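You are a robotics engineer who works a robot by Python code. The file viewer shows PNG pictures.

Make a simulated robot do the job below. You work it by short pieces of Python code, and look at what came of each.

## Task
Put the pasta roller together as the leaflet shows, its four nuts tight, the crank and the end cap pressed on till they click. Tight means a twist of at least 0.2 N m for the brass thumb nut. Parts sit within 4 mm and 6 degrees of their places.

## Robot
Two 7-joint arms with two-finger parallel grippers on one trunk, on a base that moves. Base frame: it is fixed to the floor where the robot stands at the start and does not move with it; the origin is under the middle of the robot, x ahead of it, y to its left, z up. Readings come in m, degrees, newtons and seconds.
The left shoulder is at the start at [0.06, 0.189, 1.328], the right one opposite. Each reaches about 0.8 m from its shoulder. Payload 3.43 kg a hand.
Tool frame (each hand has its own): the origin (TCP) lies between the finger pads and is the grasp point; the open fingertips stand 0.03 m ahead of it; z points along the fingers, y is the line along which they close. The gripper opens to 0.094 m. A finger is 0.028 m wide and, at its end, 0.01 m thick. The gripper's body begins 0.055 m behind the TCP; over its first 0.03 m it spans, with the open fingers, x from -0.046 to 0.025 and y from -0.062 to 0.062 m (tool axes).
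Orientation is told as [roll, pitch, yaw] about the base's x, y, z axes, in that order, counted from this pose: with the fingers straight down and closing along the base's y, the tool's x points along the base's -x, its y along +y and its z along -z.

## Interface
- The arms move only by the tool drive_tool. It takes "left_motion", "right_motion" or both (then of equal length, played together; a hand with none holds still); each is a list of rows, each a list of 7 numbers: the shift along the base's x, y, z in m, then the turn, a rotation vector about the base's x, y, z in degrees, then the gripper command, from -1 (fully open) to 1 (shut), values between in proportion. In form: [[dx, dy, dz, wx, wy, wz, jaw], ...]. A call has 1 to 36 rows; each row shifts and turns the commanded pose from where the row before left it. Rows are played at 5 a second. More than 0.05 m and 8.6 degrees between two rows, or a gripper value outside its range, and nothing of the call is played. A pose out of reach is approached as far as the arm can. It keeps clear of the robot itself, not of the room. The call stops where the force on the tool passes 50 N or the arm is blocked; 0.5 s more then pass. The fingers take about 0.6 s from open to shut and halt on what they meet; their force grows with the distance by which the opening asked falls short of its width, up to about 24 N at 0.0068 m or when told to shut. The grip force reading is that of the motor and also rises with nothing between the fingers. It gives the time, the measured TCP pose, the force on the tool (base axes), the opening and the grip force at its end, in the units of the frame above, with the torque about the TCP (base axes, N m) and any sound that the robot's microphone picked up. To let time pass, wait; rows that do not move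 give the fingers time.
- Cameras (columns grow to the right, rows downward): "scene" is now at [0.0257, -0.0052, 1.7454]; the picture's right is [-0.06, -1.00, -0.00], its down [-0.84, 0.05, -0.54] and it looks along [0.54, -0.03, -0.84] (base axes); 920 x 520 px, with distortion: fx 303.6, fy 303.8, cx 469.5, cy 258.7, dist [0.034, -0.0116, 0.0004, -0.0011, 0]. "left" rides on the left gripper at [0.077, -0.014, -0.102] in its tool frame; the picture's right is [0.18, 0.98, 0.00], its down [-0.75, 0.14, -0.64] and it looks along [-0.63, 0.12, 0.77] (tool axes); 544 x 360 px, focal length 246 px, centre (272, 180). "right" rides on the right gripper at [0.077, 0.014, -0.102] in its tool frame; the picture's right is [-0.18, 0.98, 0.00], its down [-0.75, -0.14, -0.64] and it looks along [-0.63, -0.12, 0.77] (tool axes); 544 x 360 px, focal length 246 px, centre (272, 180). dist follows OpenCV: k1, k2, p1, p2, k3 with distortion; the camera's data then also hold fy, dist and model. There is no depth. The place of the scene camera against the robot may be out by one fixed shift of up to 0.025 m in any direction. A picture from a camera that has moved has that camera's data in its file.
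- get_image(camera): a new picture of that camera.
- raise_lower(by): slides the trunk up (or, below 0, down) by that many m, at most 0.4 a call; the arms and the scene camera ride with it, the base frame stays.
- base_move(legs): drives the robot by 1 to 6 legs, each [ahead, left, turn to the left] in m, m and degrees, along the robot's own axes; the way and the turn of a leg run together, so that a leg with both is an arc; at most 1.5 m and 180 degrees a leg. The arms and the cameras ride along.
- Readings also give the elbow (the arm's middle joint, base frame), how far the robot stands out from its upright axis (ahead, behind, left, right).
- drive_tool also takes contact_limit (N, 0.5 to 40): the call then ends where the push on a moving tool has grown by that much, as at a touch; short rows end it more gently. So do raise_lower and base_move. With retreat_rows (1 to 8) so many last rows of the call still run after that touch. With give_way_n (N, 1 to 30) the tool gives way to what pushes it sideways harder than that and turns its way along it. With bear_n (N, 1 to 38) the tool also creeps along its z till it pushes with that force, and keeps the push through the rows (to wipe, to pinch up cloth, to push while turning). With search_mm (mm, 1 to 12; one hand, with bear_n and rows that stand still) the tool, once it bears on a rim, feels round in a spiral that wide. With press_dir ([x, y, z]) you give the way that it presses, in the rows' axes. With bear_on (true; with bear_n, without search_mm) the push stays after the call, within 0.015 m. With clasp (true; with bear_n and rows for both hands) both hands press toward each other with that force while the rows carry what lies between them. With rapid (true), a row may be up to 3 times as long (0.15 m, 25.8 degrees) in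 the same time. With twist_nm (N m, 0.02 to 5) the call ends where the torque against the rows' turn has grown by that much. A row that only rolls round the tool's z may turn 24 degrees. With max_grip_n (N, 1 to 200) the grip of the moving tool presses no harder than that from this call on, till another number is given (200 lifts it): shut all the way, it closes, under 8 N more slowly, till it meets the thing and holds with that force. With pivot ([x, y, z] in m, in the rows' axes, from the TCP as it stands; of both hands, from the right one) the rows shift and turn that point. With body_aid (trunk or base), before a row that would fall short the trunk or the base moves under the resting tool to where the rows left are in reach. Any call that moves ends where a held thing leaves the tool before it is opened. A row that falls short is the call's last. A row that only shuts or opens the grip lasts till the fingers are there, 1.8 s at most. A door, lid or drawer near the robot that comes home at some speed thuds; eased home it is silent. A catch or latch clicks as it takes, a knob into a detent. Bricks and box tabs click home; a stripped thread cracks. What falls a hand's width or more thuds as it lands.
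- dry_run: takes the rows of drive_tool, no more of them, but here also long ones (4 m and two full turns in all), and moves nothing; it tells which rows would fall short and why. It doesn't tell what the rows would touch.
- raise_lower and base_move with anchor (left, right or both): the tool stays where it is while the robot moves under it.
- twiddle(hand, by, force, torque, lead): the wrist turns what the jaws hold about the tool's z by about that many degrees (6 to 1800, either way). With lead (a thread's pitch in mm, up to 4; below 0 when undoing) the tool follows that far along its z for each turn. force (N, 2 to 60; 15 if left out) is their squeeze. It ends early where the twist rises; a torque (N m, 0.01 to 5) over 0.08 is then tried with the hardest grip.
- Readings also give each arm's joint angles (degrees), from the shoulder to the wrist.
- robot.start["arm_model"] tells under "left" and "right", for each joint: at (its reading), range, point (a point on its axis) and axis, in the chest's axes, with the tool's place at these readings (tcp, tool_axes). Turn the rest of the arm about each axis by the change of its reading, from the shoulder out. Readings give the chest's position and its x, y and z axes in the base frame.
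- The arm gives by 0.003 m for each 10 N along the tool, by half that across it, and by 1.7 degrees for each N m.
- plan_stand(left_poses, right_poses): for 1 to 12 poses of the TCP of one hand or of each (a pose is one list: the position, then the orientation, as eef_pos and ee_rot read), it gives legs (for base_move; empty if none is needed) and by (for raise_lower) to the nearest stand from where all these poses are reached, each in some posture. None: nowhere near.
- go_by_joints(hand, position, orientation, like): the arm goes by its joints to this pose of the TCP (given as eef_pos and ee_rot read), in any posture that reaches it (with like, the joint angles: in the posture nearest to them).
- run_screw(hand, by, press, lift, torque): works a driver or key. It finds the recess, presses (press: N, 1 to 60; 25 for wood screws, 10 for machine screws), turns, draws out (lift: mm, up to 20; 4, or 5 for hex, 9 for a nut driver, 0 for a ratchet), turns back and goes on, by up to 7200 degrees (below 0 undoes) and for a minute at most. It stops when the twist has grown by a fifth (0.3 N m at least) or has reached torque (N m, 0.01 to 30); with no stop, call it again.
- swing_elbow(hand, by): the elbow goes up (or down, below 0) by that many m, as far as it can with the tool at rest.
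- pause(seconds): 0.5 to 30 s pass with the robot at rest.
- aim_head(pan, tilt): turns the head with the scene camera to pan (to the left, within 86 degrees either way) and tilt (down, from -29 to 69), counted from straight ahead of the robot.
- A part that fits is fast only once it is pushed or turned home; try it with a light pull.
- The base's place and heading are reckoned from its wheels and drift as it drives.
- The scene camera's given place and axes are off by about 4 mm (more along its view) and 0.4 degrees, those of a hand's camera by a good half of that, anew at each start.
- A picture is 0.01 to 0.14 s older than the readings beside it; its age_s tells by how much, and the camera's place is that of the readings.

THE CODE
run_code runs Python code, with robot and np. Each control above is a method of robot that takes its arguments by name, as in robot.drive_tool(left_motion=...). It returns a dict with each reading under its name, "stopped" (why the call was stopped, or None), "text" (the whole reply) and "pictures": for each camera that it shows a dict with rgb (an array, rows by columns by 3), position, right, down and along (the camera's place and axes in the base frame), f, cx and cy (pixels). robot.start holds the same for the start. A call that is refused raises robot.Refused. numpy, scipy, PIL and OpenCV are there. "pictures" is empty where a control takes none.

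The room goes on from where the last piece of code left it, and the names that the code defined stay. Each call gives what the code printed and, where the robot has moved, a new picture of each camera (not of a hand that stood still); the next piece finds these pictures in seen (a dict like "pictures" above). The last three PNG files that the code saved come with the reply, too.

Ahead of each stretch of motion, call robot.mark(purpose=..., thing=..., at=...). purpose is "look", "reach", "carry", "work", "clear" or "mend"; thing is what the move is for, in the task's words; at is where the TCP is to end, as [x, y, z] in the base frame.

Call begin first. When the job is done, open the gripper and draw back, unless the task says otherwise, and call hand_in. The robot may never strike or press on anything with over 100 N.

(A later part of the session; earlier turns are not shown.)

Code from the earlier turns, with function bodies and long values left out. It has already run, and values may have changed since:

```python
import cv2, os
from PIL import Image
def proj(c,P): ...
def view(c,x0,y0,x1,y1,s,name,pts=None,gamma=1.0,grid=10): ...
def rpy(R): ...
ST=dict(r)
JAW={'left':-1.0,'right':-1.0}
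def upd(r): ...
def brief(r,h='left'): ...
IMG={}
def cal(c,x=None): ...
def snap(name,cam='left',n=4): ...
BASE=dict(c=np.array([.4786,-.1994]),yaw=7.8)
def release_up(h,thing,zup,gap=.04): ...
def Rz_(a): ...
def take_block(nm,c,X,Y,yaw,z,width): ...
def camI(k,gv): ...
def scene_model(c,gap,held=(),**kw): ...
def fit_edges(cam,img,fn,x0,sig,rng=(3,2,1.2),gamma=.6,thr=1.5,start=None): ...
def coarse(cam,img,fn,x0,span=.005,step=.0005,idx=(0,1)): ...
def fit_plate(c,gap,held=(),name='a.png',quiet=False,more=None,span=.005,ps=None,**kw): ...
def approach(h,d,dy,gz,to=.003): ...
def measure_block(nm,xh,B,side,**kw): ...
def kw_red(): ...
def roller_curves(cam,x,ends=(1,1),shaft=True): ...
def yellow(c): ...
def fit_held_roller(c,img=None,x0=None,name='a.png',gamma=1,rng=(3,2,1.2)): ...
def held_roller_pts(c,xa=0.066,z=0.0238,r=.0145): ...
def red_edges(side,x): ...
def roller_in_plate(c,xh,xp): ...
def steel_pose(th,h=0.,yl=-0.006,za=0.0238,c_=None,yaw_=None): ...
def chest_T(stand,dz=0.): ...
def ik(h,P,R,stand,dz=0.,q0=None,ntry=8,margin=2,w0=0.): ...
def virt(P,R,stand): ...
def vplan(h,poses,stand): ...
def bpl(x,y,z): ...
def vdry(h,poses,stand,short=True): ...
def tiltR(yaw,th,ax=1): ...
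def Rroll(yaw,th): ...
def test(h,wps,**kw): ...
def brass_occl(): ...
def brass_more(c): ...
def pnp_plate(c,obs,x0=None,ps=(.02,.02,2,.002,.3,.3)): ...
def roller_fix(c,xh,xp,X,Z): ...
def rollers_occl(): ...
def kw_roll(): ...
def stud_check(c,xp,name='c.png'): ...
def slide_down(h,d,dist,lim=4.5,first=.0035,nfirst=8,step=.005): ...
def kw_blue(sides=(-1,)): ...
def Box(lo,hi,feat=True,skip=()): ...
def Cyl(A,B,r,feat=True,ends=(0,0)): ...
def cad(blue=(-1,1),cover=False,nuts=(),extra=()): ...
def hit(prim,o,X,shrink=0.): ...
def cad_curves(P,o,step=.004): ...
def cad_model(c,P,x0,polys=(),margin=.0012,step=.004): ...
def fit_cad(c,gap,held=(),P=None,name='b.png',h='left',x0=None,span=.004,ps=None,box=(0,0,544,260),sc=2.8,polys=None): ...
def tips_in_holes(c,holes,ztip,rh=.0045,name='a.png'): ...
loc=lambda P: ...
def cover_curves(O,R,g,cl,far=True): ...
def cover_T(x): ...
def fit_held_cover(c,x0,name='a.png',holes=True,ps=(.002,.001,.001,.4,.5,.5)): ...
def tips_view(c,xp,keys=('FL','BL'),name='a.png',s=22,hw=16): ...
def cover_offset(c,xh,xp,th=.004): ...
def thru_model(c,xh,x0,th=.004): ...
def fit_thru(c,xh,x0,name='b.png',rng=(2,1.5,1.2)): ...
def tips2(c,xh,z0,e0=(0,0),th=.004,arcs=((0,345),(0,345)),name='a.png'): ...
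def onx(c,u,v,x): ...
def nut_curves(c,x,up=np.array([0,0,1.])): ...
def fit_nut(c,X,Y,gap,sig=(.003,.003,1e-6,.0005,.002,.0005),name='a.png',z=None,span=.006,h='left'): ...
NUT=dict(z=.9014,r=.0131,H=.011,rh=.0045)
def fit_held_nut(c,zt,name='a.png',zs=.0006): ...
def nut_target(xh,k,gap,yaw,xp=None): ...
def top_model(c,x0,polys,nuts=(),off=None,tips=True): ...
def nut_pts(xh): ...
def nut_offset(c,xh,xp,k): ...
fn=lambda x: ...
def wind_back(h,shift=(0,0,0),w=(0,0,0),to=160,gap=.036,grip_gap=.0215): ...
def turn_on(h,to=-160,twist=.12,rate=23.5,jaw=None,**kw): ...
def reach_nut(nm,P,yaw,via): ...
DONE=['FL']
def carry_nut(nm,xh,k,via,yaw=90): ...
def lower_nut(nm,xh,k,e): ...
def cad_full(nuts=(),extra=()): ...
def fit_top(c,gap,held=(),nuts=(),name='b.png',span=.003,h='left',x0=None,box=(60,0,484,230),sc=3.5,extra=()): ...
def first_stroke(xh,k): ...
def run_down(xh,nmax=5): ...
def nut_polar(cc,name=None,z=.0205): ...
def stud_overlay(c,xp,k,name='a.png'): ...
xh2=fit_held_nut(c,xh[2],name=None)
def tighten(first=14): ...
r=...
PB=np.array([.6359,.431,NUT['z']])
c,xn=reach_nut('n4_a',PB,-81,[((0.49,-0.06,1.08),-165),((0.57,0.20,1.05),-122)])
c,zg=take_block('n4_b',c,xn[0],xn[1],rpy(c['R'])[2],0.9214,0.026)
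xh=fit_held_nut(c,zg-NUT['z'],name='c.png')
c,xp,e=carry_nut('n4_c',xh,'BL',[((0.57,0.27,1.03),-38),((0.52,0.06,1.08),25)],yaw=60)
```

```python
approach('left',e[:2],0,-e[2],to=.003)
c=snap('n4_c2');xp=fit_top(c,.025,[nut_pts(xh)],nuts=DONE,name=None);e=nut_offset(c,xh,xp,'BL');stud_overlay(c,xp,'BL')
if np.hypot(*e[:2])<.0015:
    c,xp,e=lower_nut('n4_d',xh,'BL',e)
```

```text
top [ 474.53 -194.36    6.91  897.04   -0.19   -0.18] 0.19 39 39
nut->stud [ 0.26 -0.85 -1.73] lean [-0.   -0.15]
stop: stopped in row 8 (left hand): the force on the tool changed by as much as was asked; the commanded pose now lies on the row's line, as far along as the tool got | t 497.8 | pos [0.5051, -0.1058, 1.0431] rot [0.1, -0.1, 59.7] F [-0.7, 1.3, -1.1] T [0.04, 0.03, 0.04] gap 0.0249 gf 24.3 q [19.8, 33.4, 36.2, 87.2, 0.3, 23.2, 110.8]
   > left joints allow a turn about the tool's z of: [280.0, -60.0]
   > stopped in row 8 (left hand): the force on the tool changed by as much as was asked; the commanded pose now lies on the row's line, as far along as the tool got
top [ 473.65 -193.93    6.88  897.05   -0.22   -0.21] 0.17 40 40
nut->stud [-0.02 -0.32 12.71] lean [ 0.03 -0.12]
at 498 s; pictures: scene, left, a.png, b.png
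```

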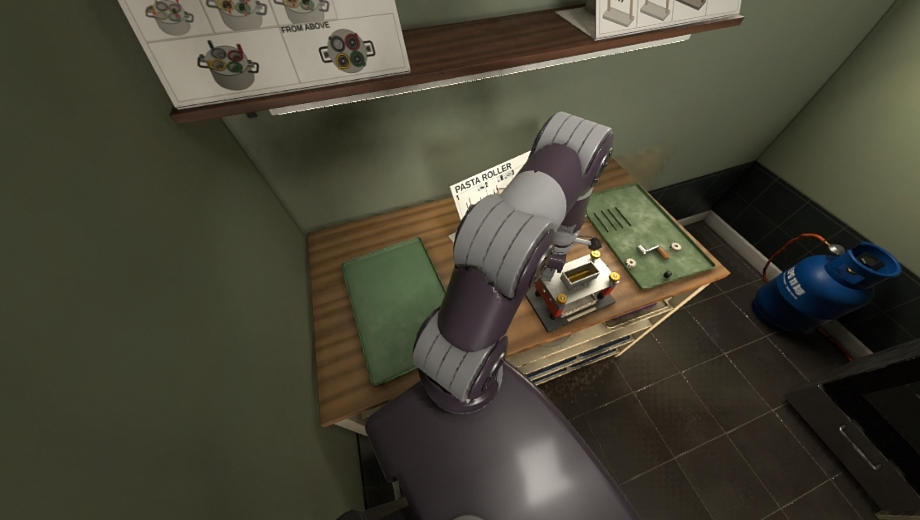

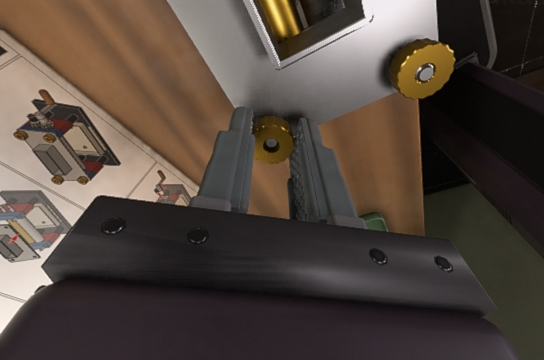

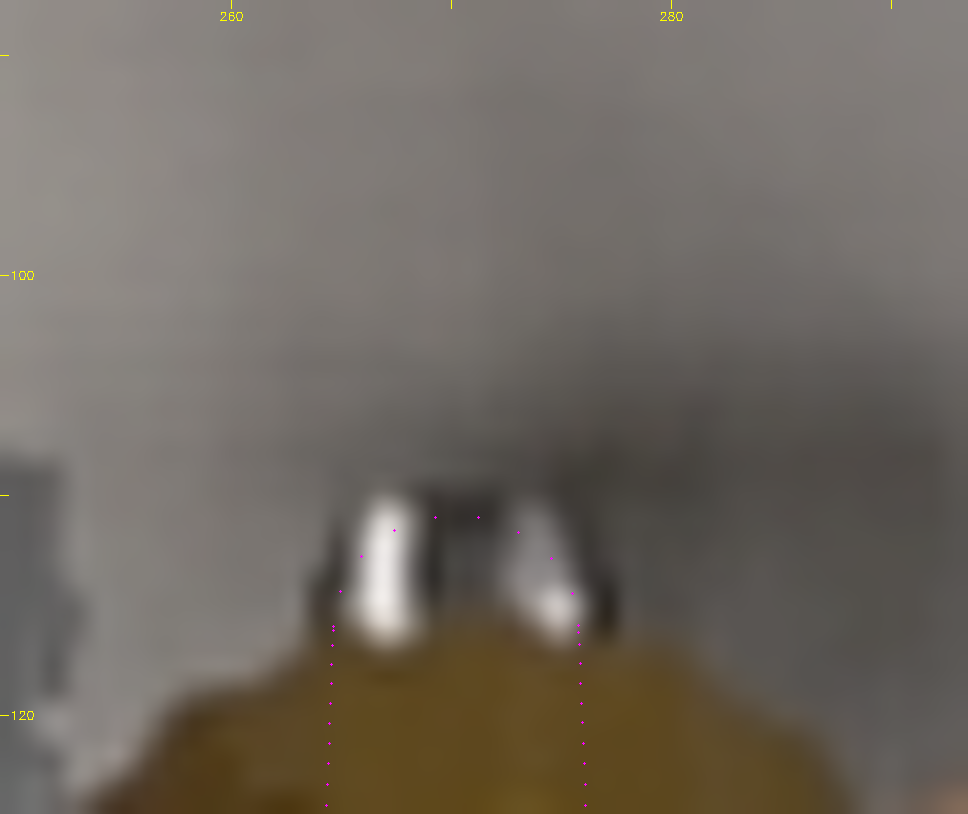

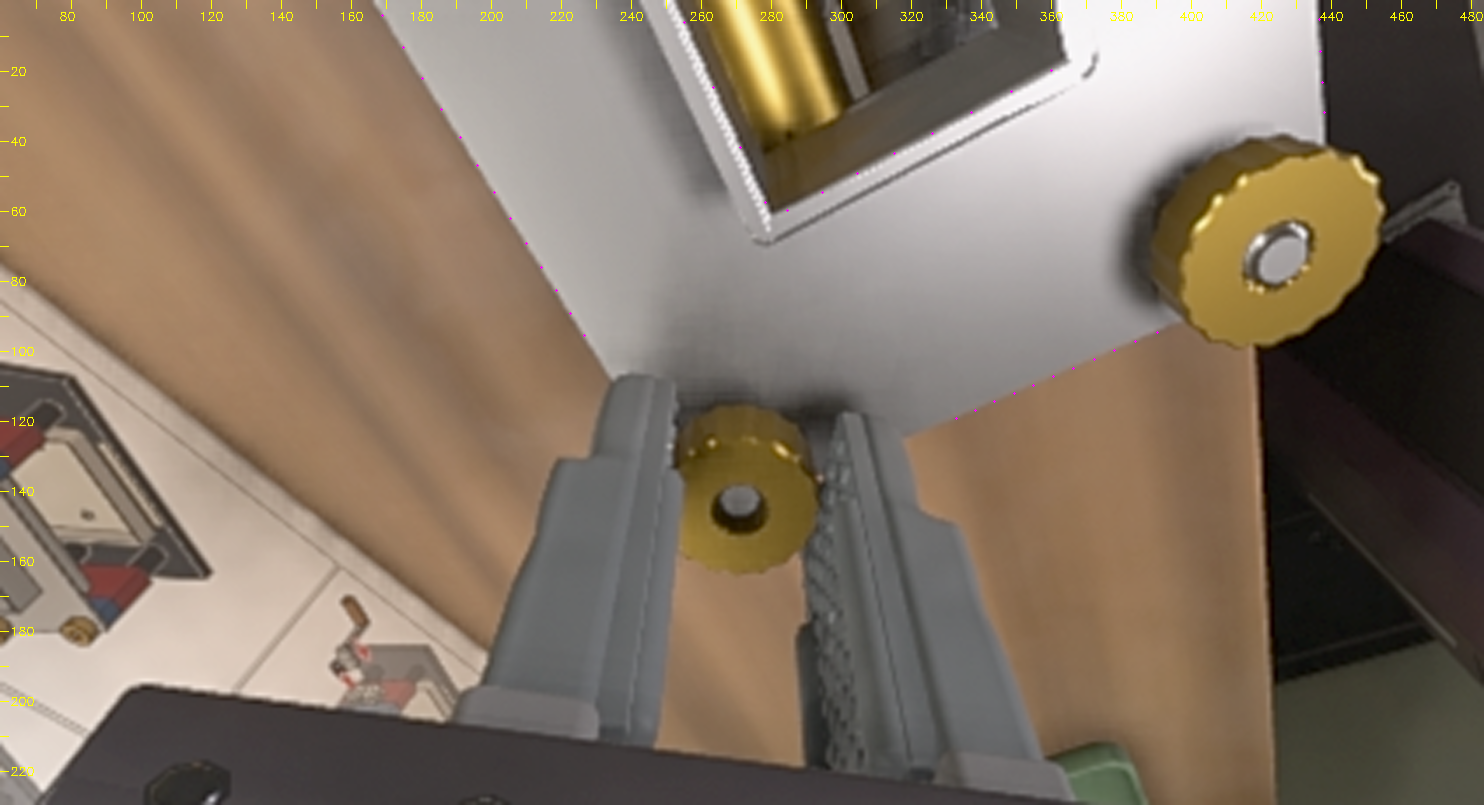

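```python
r=first_stroke(xh,'BL');c=snap('n4_e');xh2=fit_held_nut(c,xh[2],name=None)
if not r['stopped'] and run_down(xh2*[.7,1,1,1,1]):
    j0=ST['left_joint angles'][6];t0=ST['left_wrist_torque'][2];r=tighten();print('from',t0,'turned',j0-ST['left_joint angles'][6])
c=snap('n4_f');view(c,225,50,335,180,8,'a.png',gamma=.7)
```

```text
stop: None | t 501.3 | pos [0.508, -0.1045, 1.0413] rot [-0.3, 0.1, 148.9] F [3.6, 2.7, 2.4] T [-0.01, -0.14, 0.04] gap 0.0249 gf 23.9 q [19.9, 33.9, 35.9, 87.2, -0.8, 23.1, -159.2]
   > left joints allow a turn about the tool's z of: [10.0, -330.0]
held nut [-0.39 -0.76 20.64  4.35 12.82] 0.43 37 42
stop: None | t 505.4 | pos [0.5064, -0.1035, 1.0417] rot [0.2, -0.2, 108.2] F [-1.0, -0.2, -0.1] T [-0.02, -0.01, 0.02] gap 0.0252 gf 11.7 q [20.2, 33.7, 36.2, 87.2, 0.5, 23.0, 158.8]
   > left joints allow a turn about the tool's z of: [330.0, -10.0]
stop: None | t 508.8 | pos [0.5074, -0.1043, 1.0398] rot [-0.3, -0.1, 149.1] F [0.0, 3.0, -0.7] T [0.09, 0.04, 0.02] gap 0.025 gf 11.7 q [19.9, 34.0, 36.2, 86.8, -0.6, 23.2, -159.1]
   > left joints allow a turn about the tool's z of: [10.0, -330.0]
stop: None | t 512.7 | pos [0.5071, -0.1038, 1.0403] rot [0.0, 0.3, 108.5] F [0.7, 1.0, 1.7] T [0.03, 0.04, 0.0] gap 0.0248 gf 11.2 q [20.2, 33.7, 36.2, 87.5, 0.3, 22.3, 159.2]
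   > left joints allow a turn about the tool's z of: [330.0, -10.0]
stop: None | t 516.1 | pos [0.5062, -0.1039, 1.04] rot [-0.3, -0.1, 149.1] F [-0.5, 0.1, 0.7] T [0.03, 0.0, 0.03] gap 0.0245 gf 11.4 q [20.0, 33.9, 36.2, 87.2, -0.5, 22.7, -159.3]
   > left joints allow a turn about the tool's z of: [10.0, -330.0]
stop: None | t 520.4 | pos [0.5061, -0.1035, 1.0397] rot [-0.1, 0.0, 108.3] F [-2.2, -0.1, -0.1] T [0.03, 0.04, 0.02] gap 0.0238 gf 7.1 q [20.1, 34.1, 36.1, 87.3, -0.1, 22.6, 159.6]
   > left joints allow a turn about the tool's z of: [330.0, -10.0]
stop: None | t 523.7 | pos [0.5069, -0.1047, 1.0381] rot [0.0, -0.1, 148.6] F [-1.1, 0.2, 0.0] T [0.02, -0.03, 0.01] gap 0.0238 gf 6.8 q [20.1, 34.0, 36.5, 87.0, 0.3, 22.6, -160.6]
   > left joints allow a turn about the tool's z of: [10.0, -330.0]
stop: None | t 528.5 | pos [0.5069, -0.1048, 1.038] rot [-0.2, 0.3, 109.4] F [2.3, 0.4, 0.3] T [-0.05, -0.01, 0.01] gap 0.0245 gf 8.5 q [20.0, 33.8, 36.4, 87.5, -0.1, 21.9, 160.7]
   > left joints allow a turn about the tool's z of: [330.0, -10.0]
stop: stopped in row 12 (left hand): the torque grew by the amount asked; the commanded pose is now the measured one | t 531.4 | pos [0.5071, -0.1047, 1.0383] rot [0.0, -0.1, -120.9] F [1.2, -1.7, 0.5] T [-0.11, -0.05, 0.0] gap 0.0244 gf 9.0 q [20.2, 33.8, 36.6, 87.1, 0.4, 22.4, -70.3]
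   > left joints allow a turn about the tool's z of: [100.0, -240.0]
   > stopped in row 12 (left hand): the torque grew by the amount asked; the commanded pose is now the measured one
twist rose after 1188
stop: stopped in row 5 (left hand): the torque grew by the amount asked; the commanded pose is now the measured one | t 534.0 | pos [0.5072, -0.1047, 1.0381] rot [0.0, -0.1, -131.4] F [-0.1, -1.2, 0.1] T [0.01, -0.03, 0.06] gap 0.0235 gf 23.3 q [20.2, 33.9, 36.6, 87.1, 0.5, 22.4, -80.9]
   > left joints allow a turn about the tool's z of: [90.0, -250.0]
   > stopped in row 5 (left hand): the torque grew by the amount asked; the commanded pose is now the measured one
from 0.0 turned 10.600000000000009
at 534 s; pictures: scene, left, a.png
```

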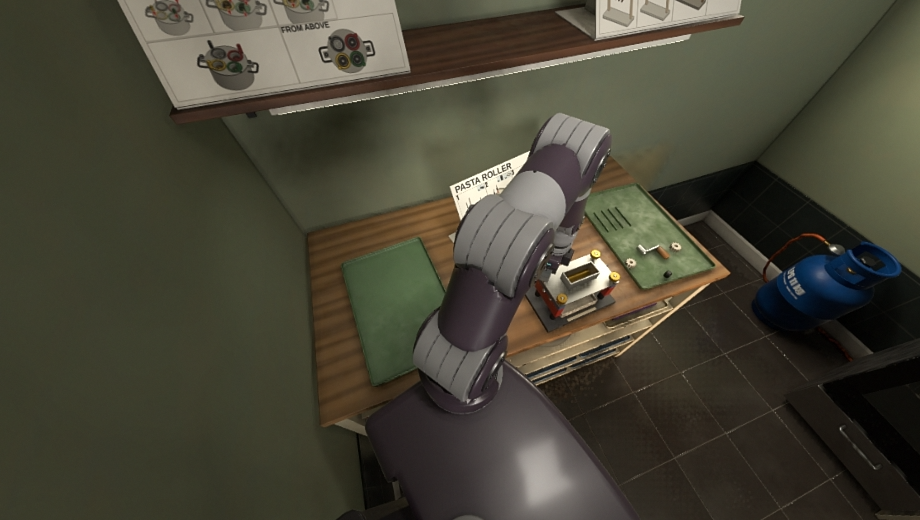

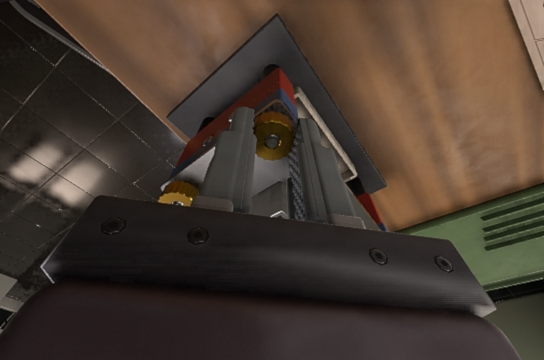

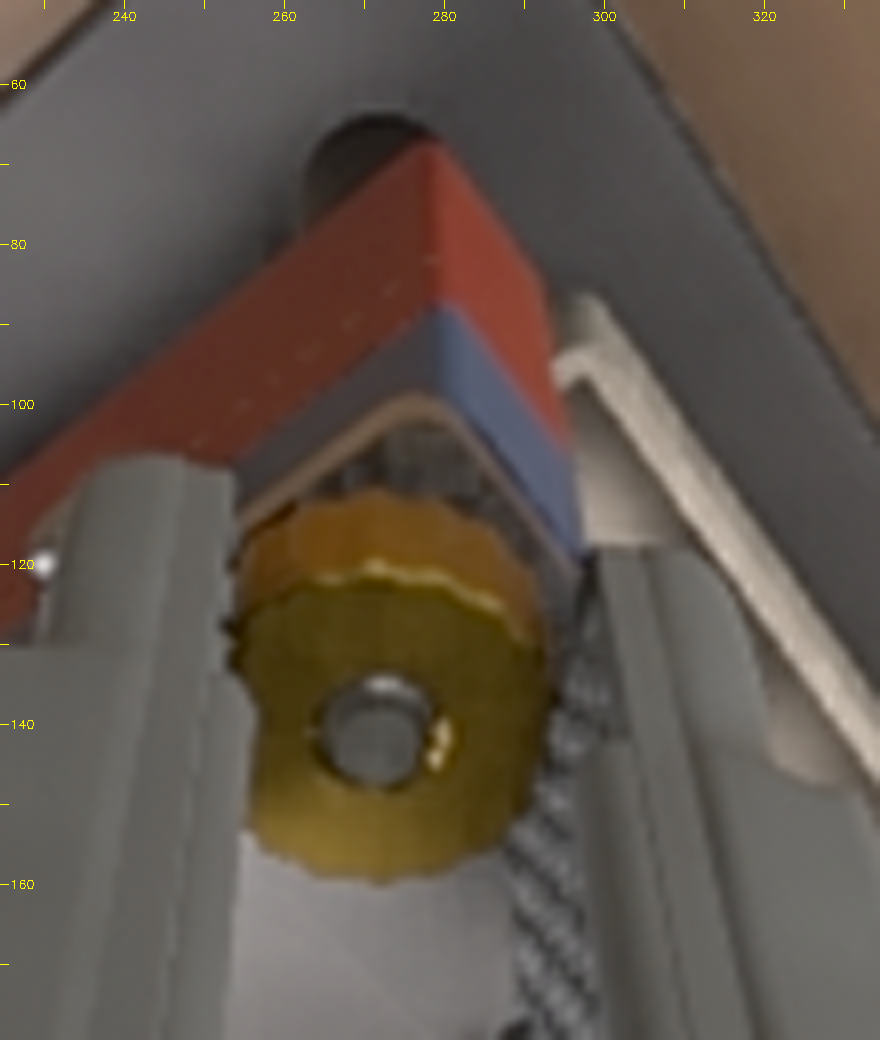

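```python
DONE.append('BL')
def leaf(cc,name,box=(0,0,1,1),W=1500):
    # leaflet plane: lower left, lower right, upper left
    A=np.array([0.643,0.053,.8825]);B=np.array([0.772,-0.35,.8825]);C=np.array([0.795,0.10,1.13])
    u=np.linspace(box[0],box[2],W);Hh=int(W*(box[3]-box[1])*np.linalg.norm(C-A)/((box[2]-box[0])*np.linalg.norm(B-A)));v=np.linspace(box[3],box[1],Hh)
    P=A+u[None,:,None]*(B-A)+v[:,None,None]*(C-A);uv=proj(cc,P.reshape(-1,3)).reshape(Hh,W,2).astype(np.float32)
    Image.fromarray(cv2.remap(cc['rgb'],uv[...,0],uv[...,1],cv2.INTER_CUBIC)).save(name)
leaf(cal(IMG['n2_f2']),'a.png',(0.6,-.05,1.05,.45),1100)
leaf(cal(IMG['n4_d']),'b.png',(0.0,-.05,.75,.7),1400)
leaf(cal(IMG['cv_d']),'c.png',(0.55,-.05,1.05,.75),1100)
```

```text
at 534 s; pictures: a.png, b.png, c.png
```

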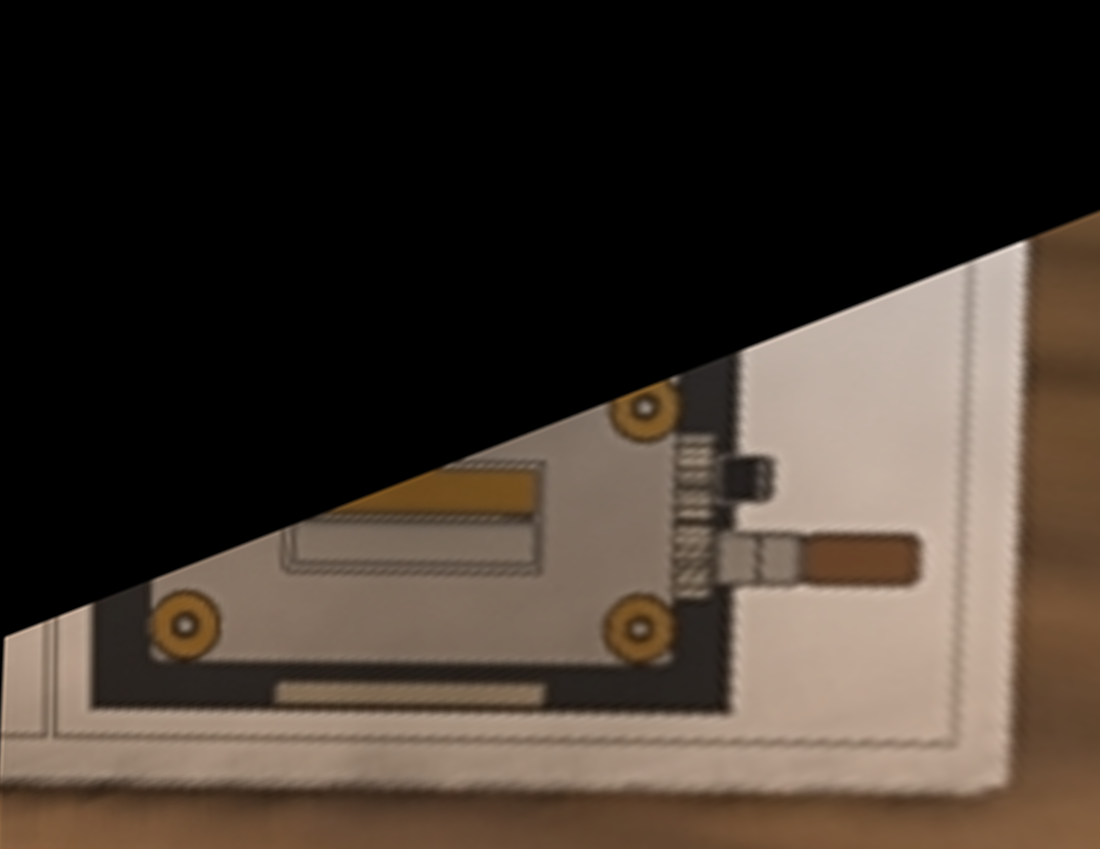

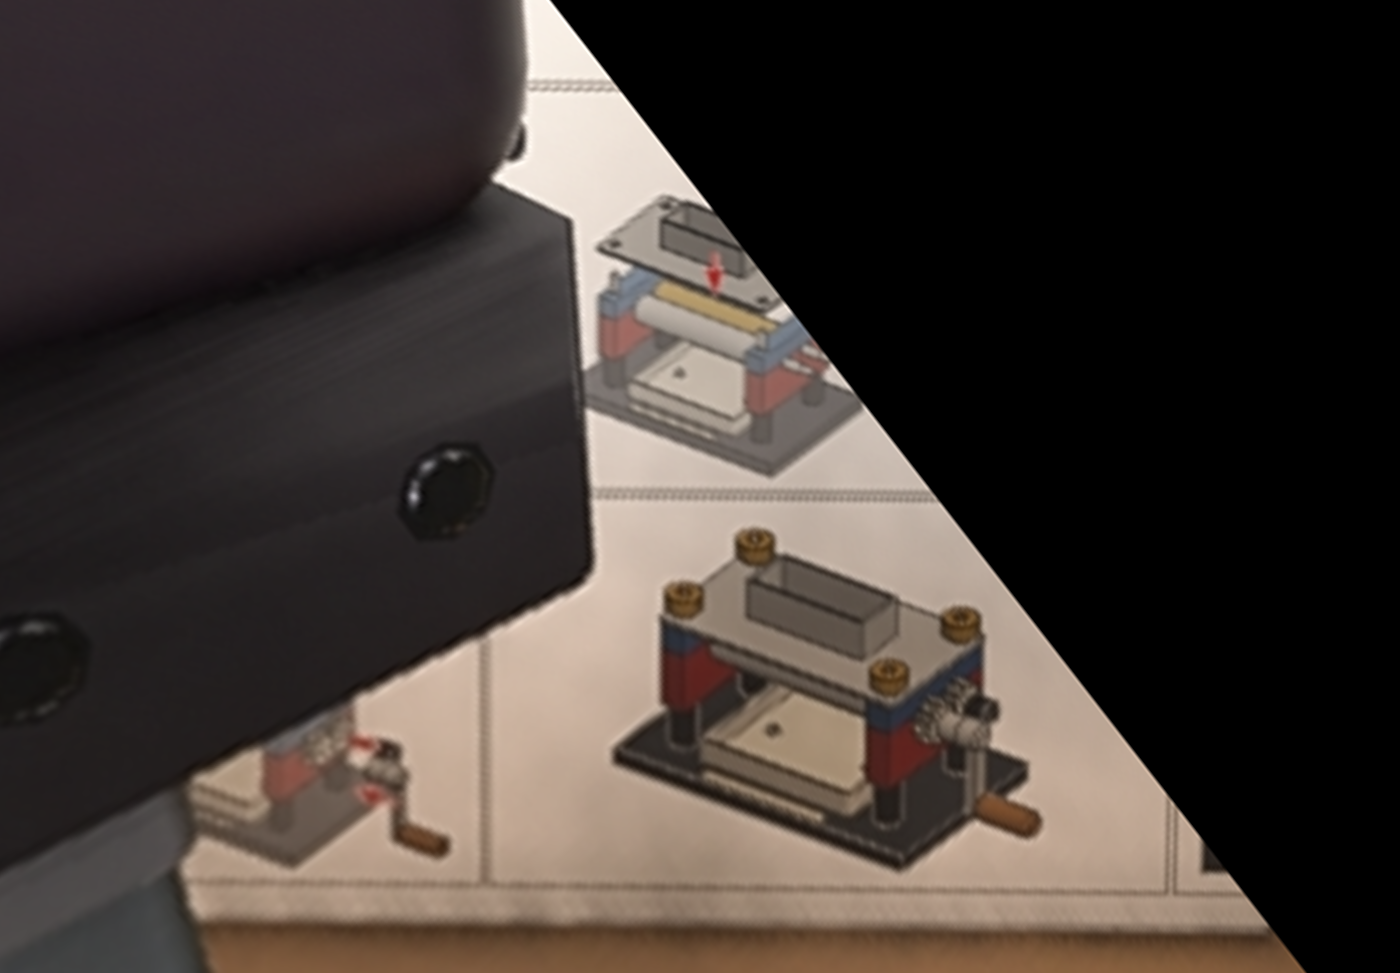

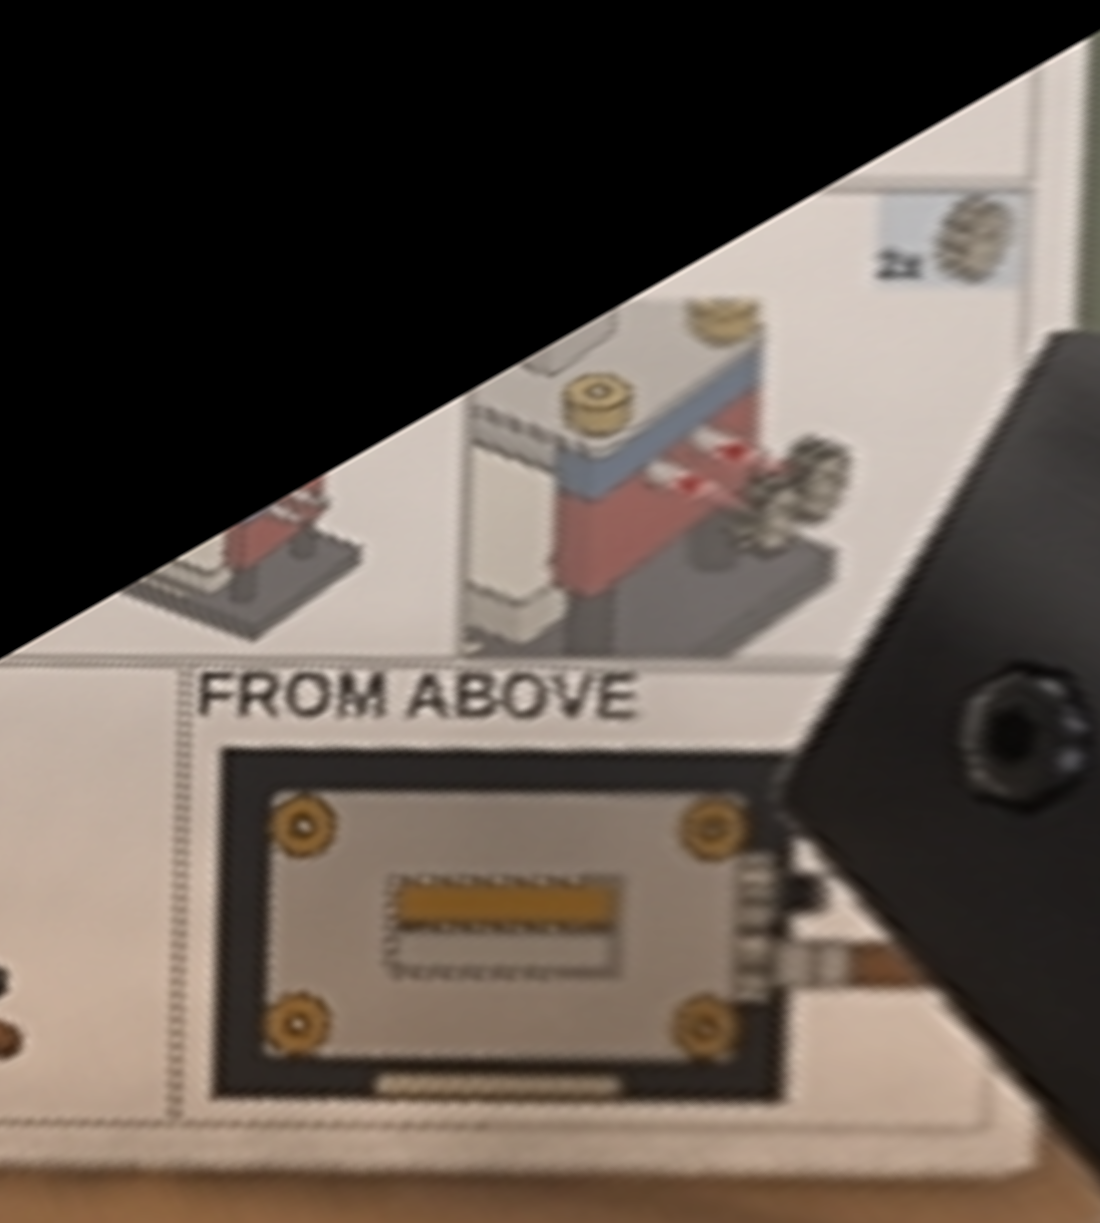

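```python
for k,f_ in(('R2','a.png'),('R1','b.png'),('r1_g','c.png')):
    cc=IMG[k];print(k,cc.get('cam'),cc['position'],cc['rgb'].shape)
    Image.fromarray((255*(cc['rgb']/255.)**.75).astype(np.uint8)).resize((cc['rgb'].shape[1]*3,cc['rgb'].shape[0]*3),Image.BICUBIC).save(f_)
```

```text
R2 left [ 0.4081 -0.5304  1.1744] (360, 544, 3)
R1 left [ 0.533  -0.4801  1.272 ] (360, 544, 3)
r1_g left [ 0.4104 -0.302   1.0856] (360, 544, 3)
at 534 s; pictures: a.png, b.png, c.png
```

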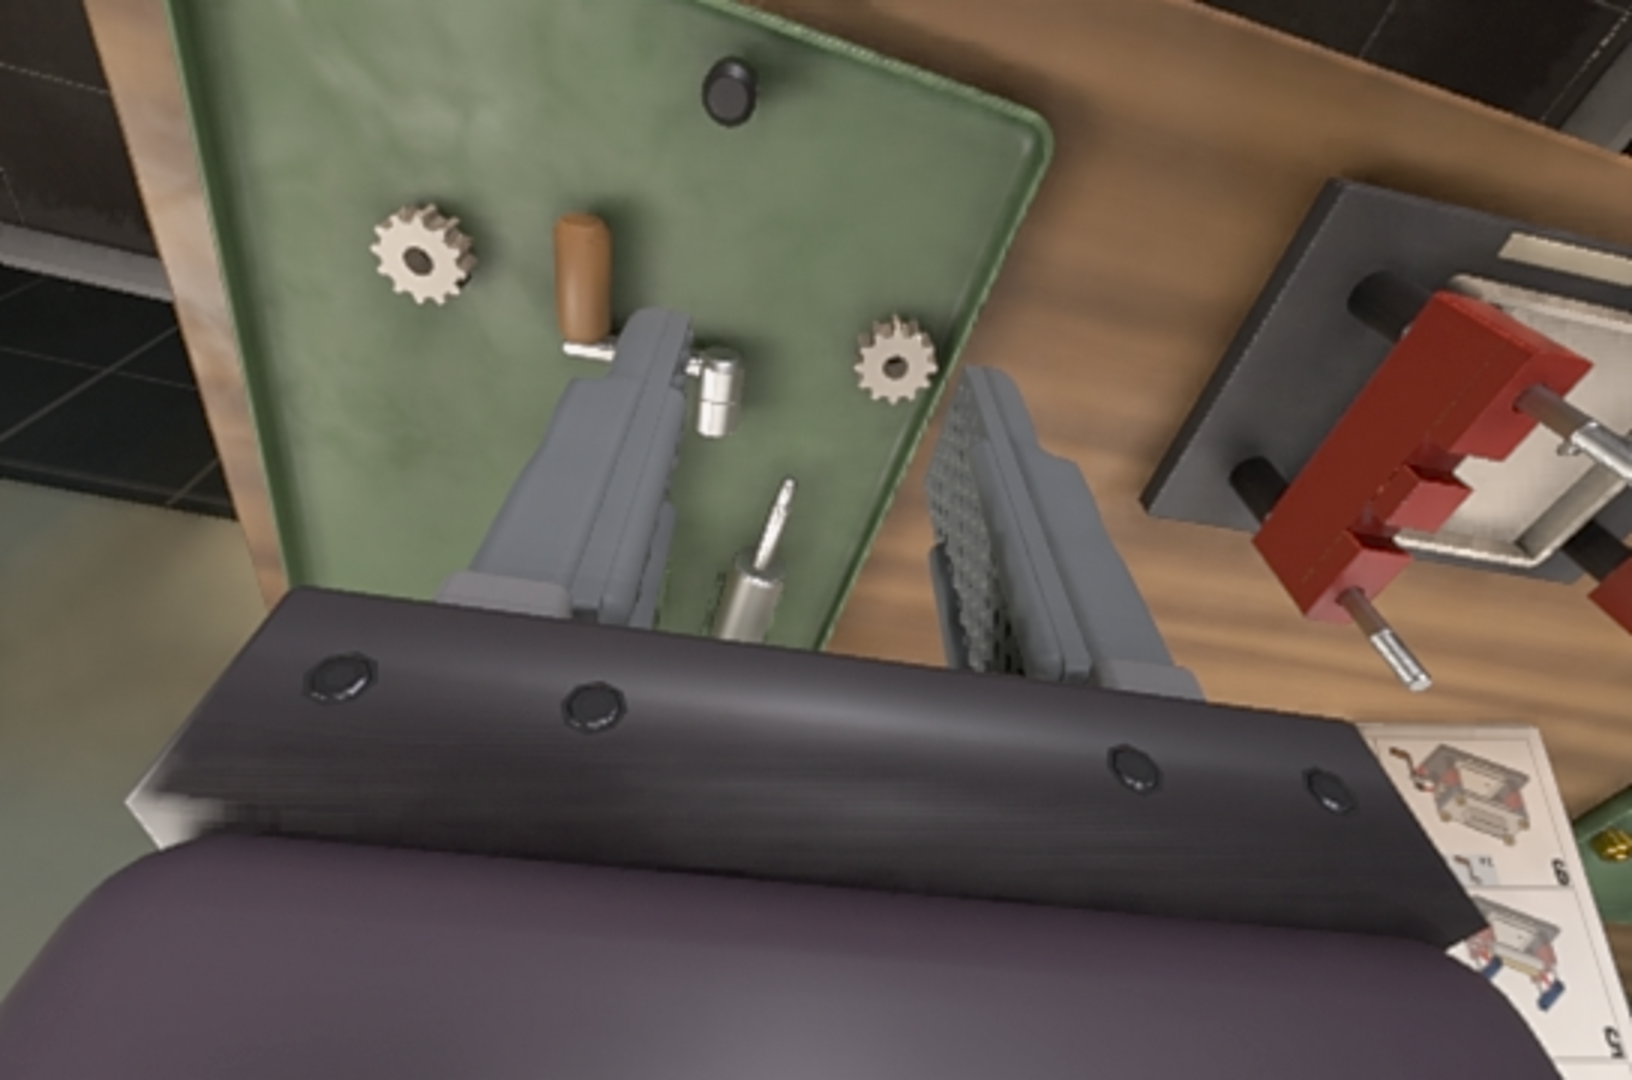

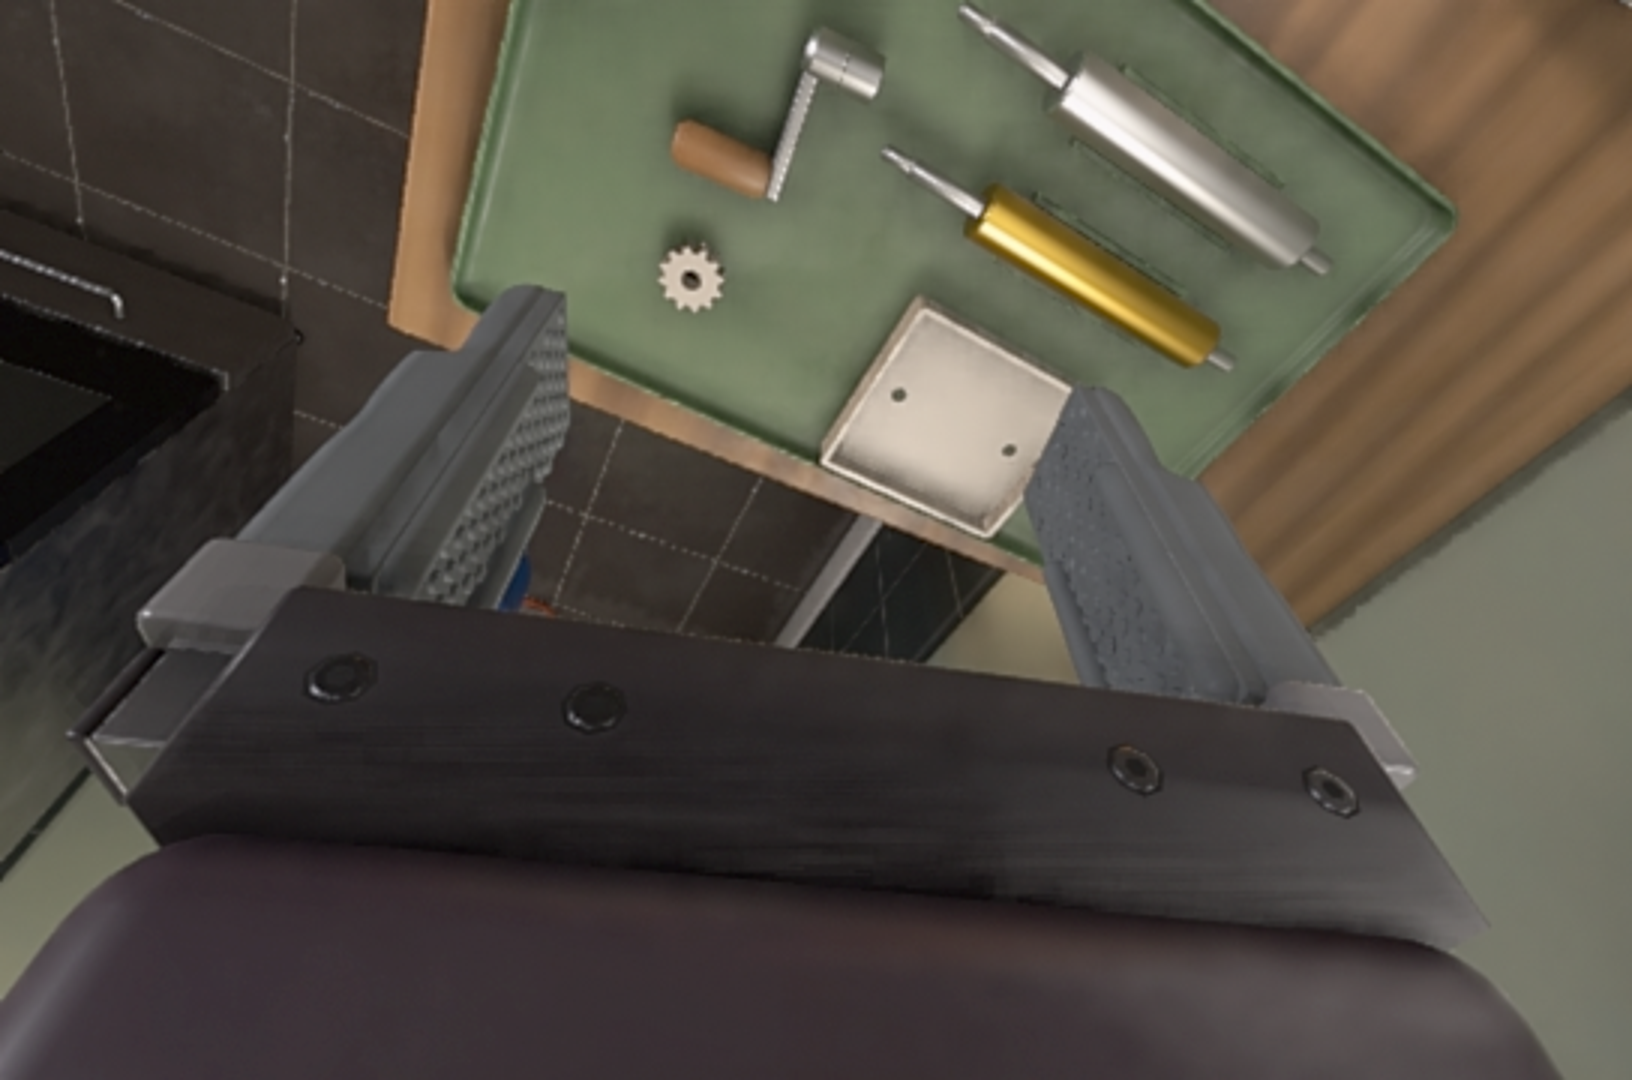

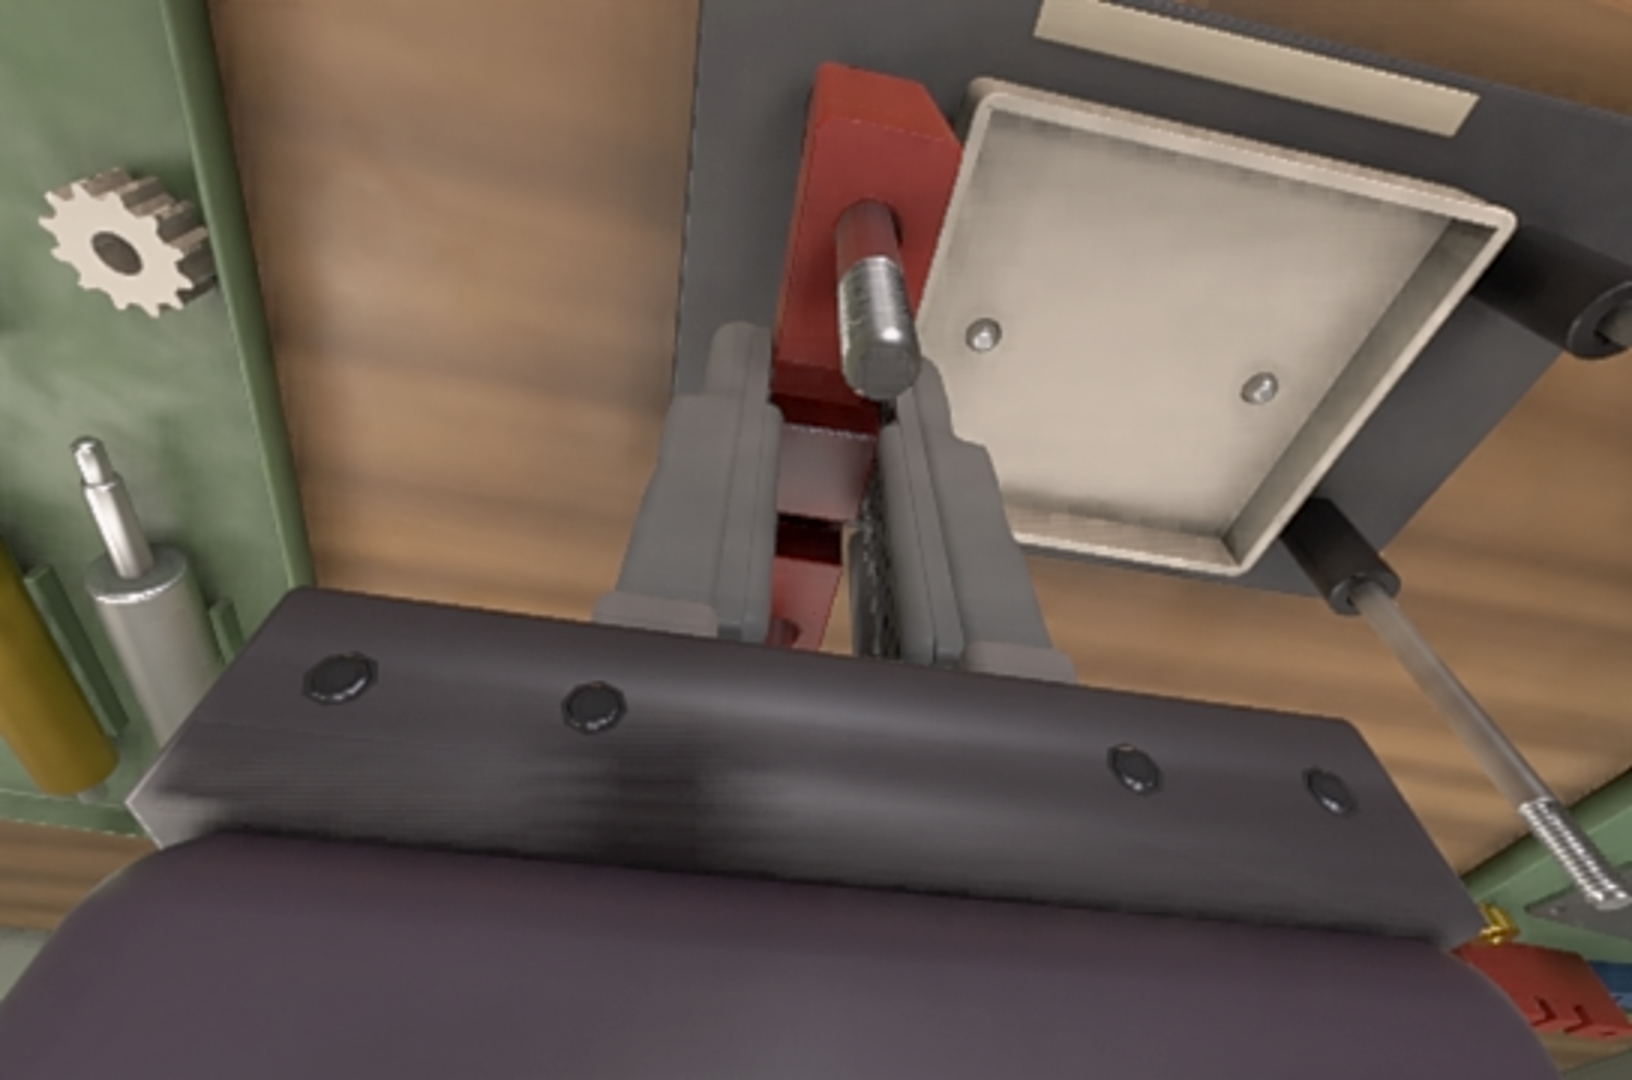

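```python
view(IMG['R1'],215,0,310,115,11,'a.png',gamma=.8,grid=5)
view(IMG['R2'],115,10,325,160,7,'b.png',gamma=.8,grid=5)
view(IMG['b1_c'],0,25,135,100,11,'c.png',gamma=.9,grid=5)
```

```text
at 534 s; pictures: a.png, b.png, c.png
```

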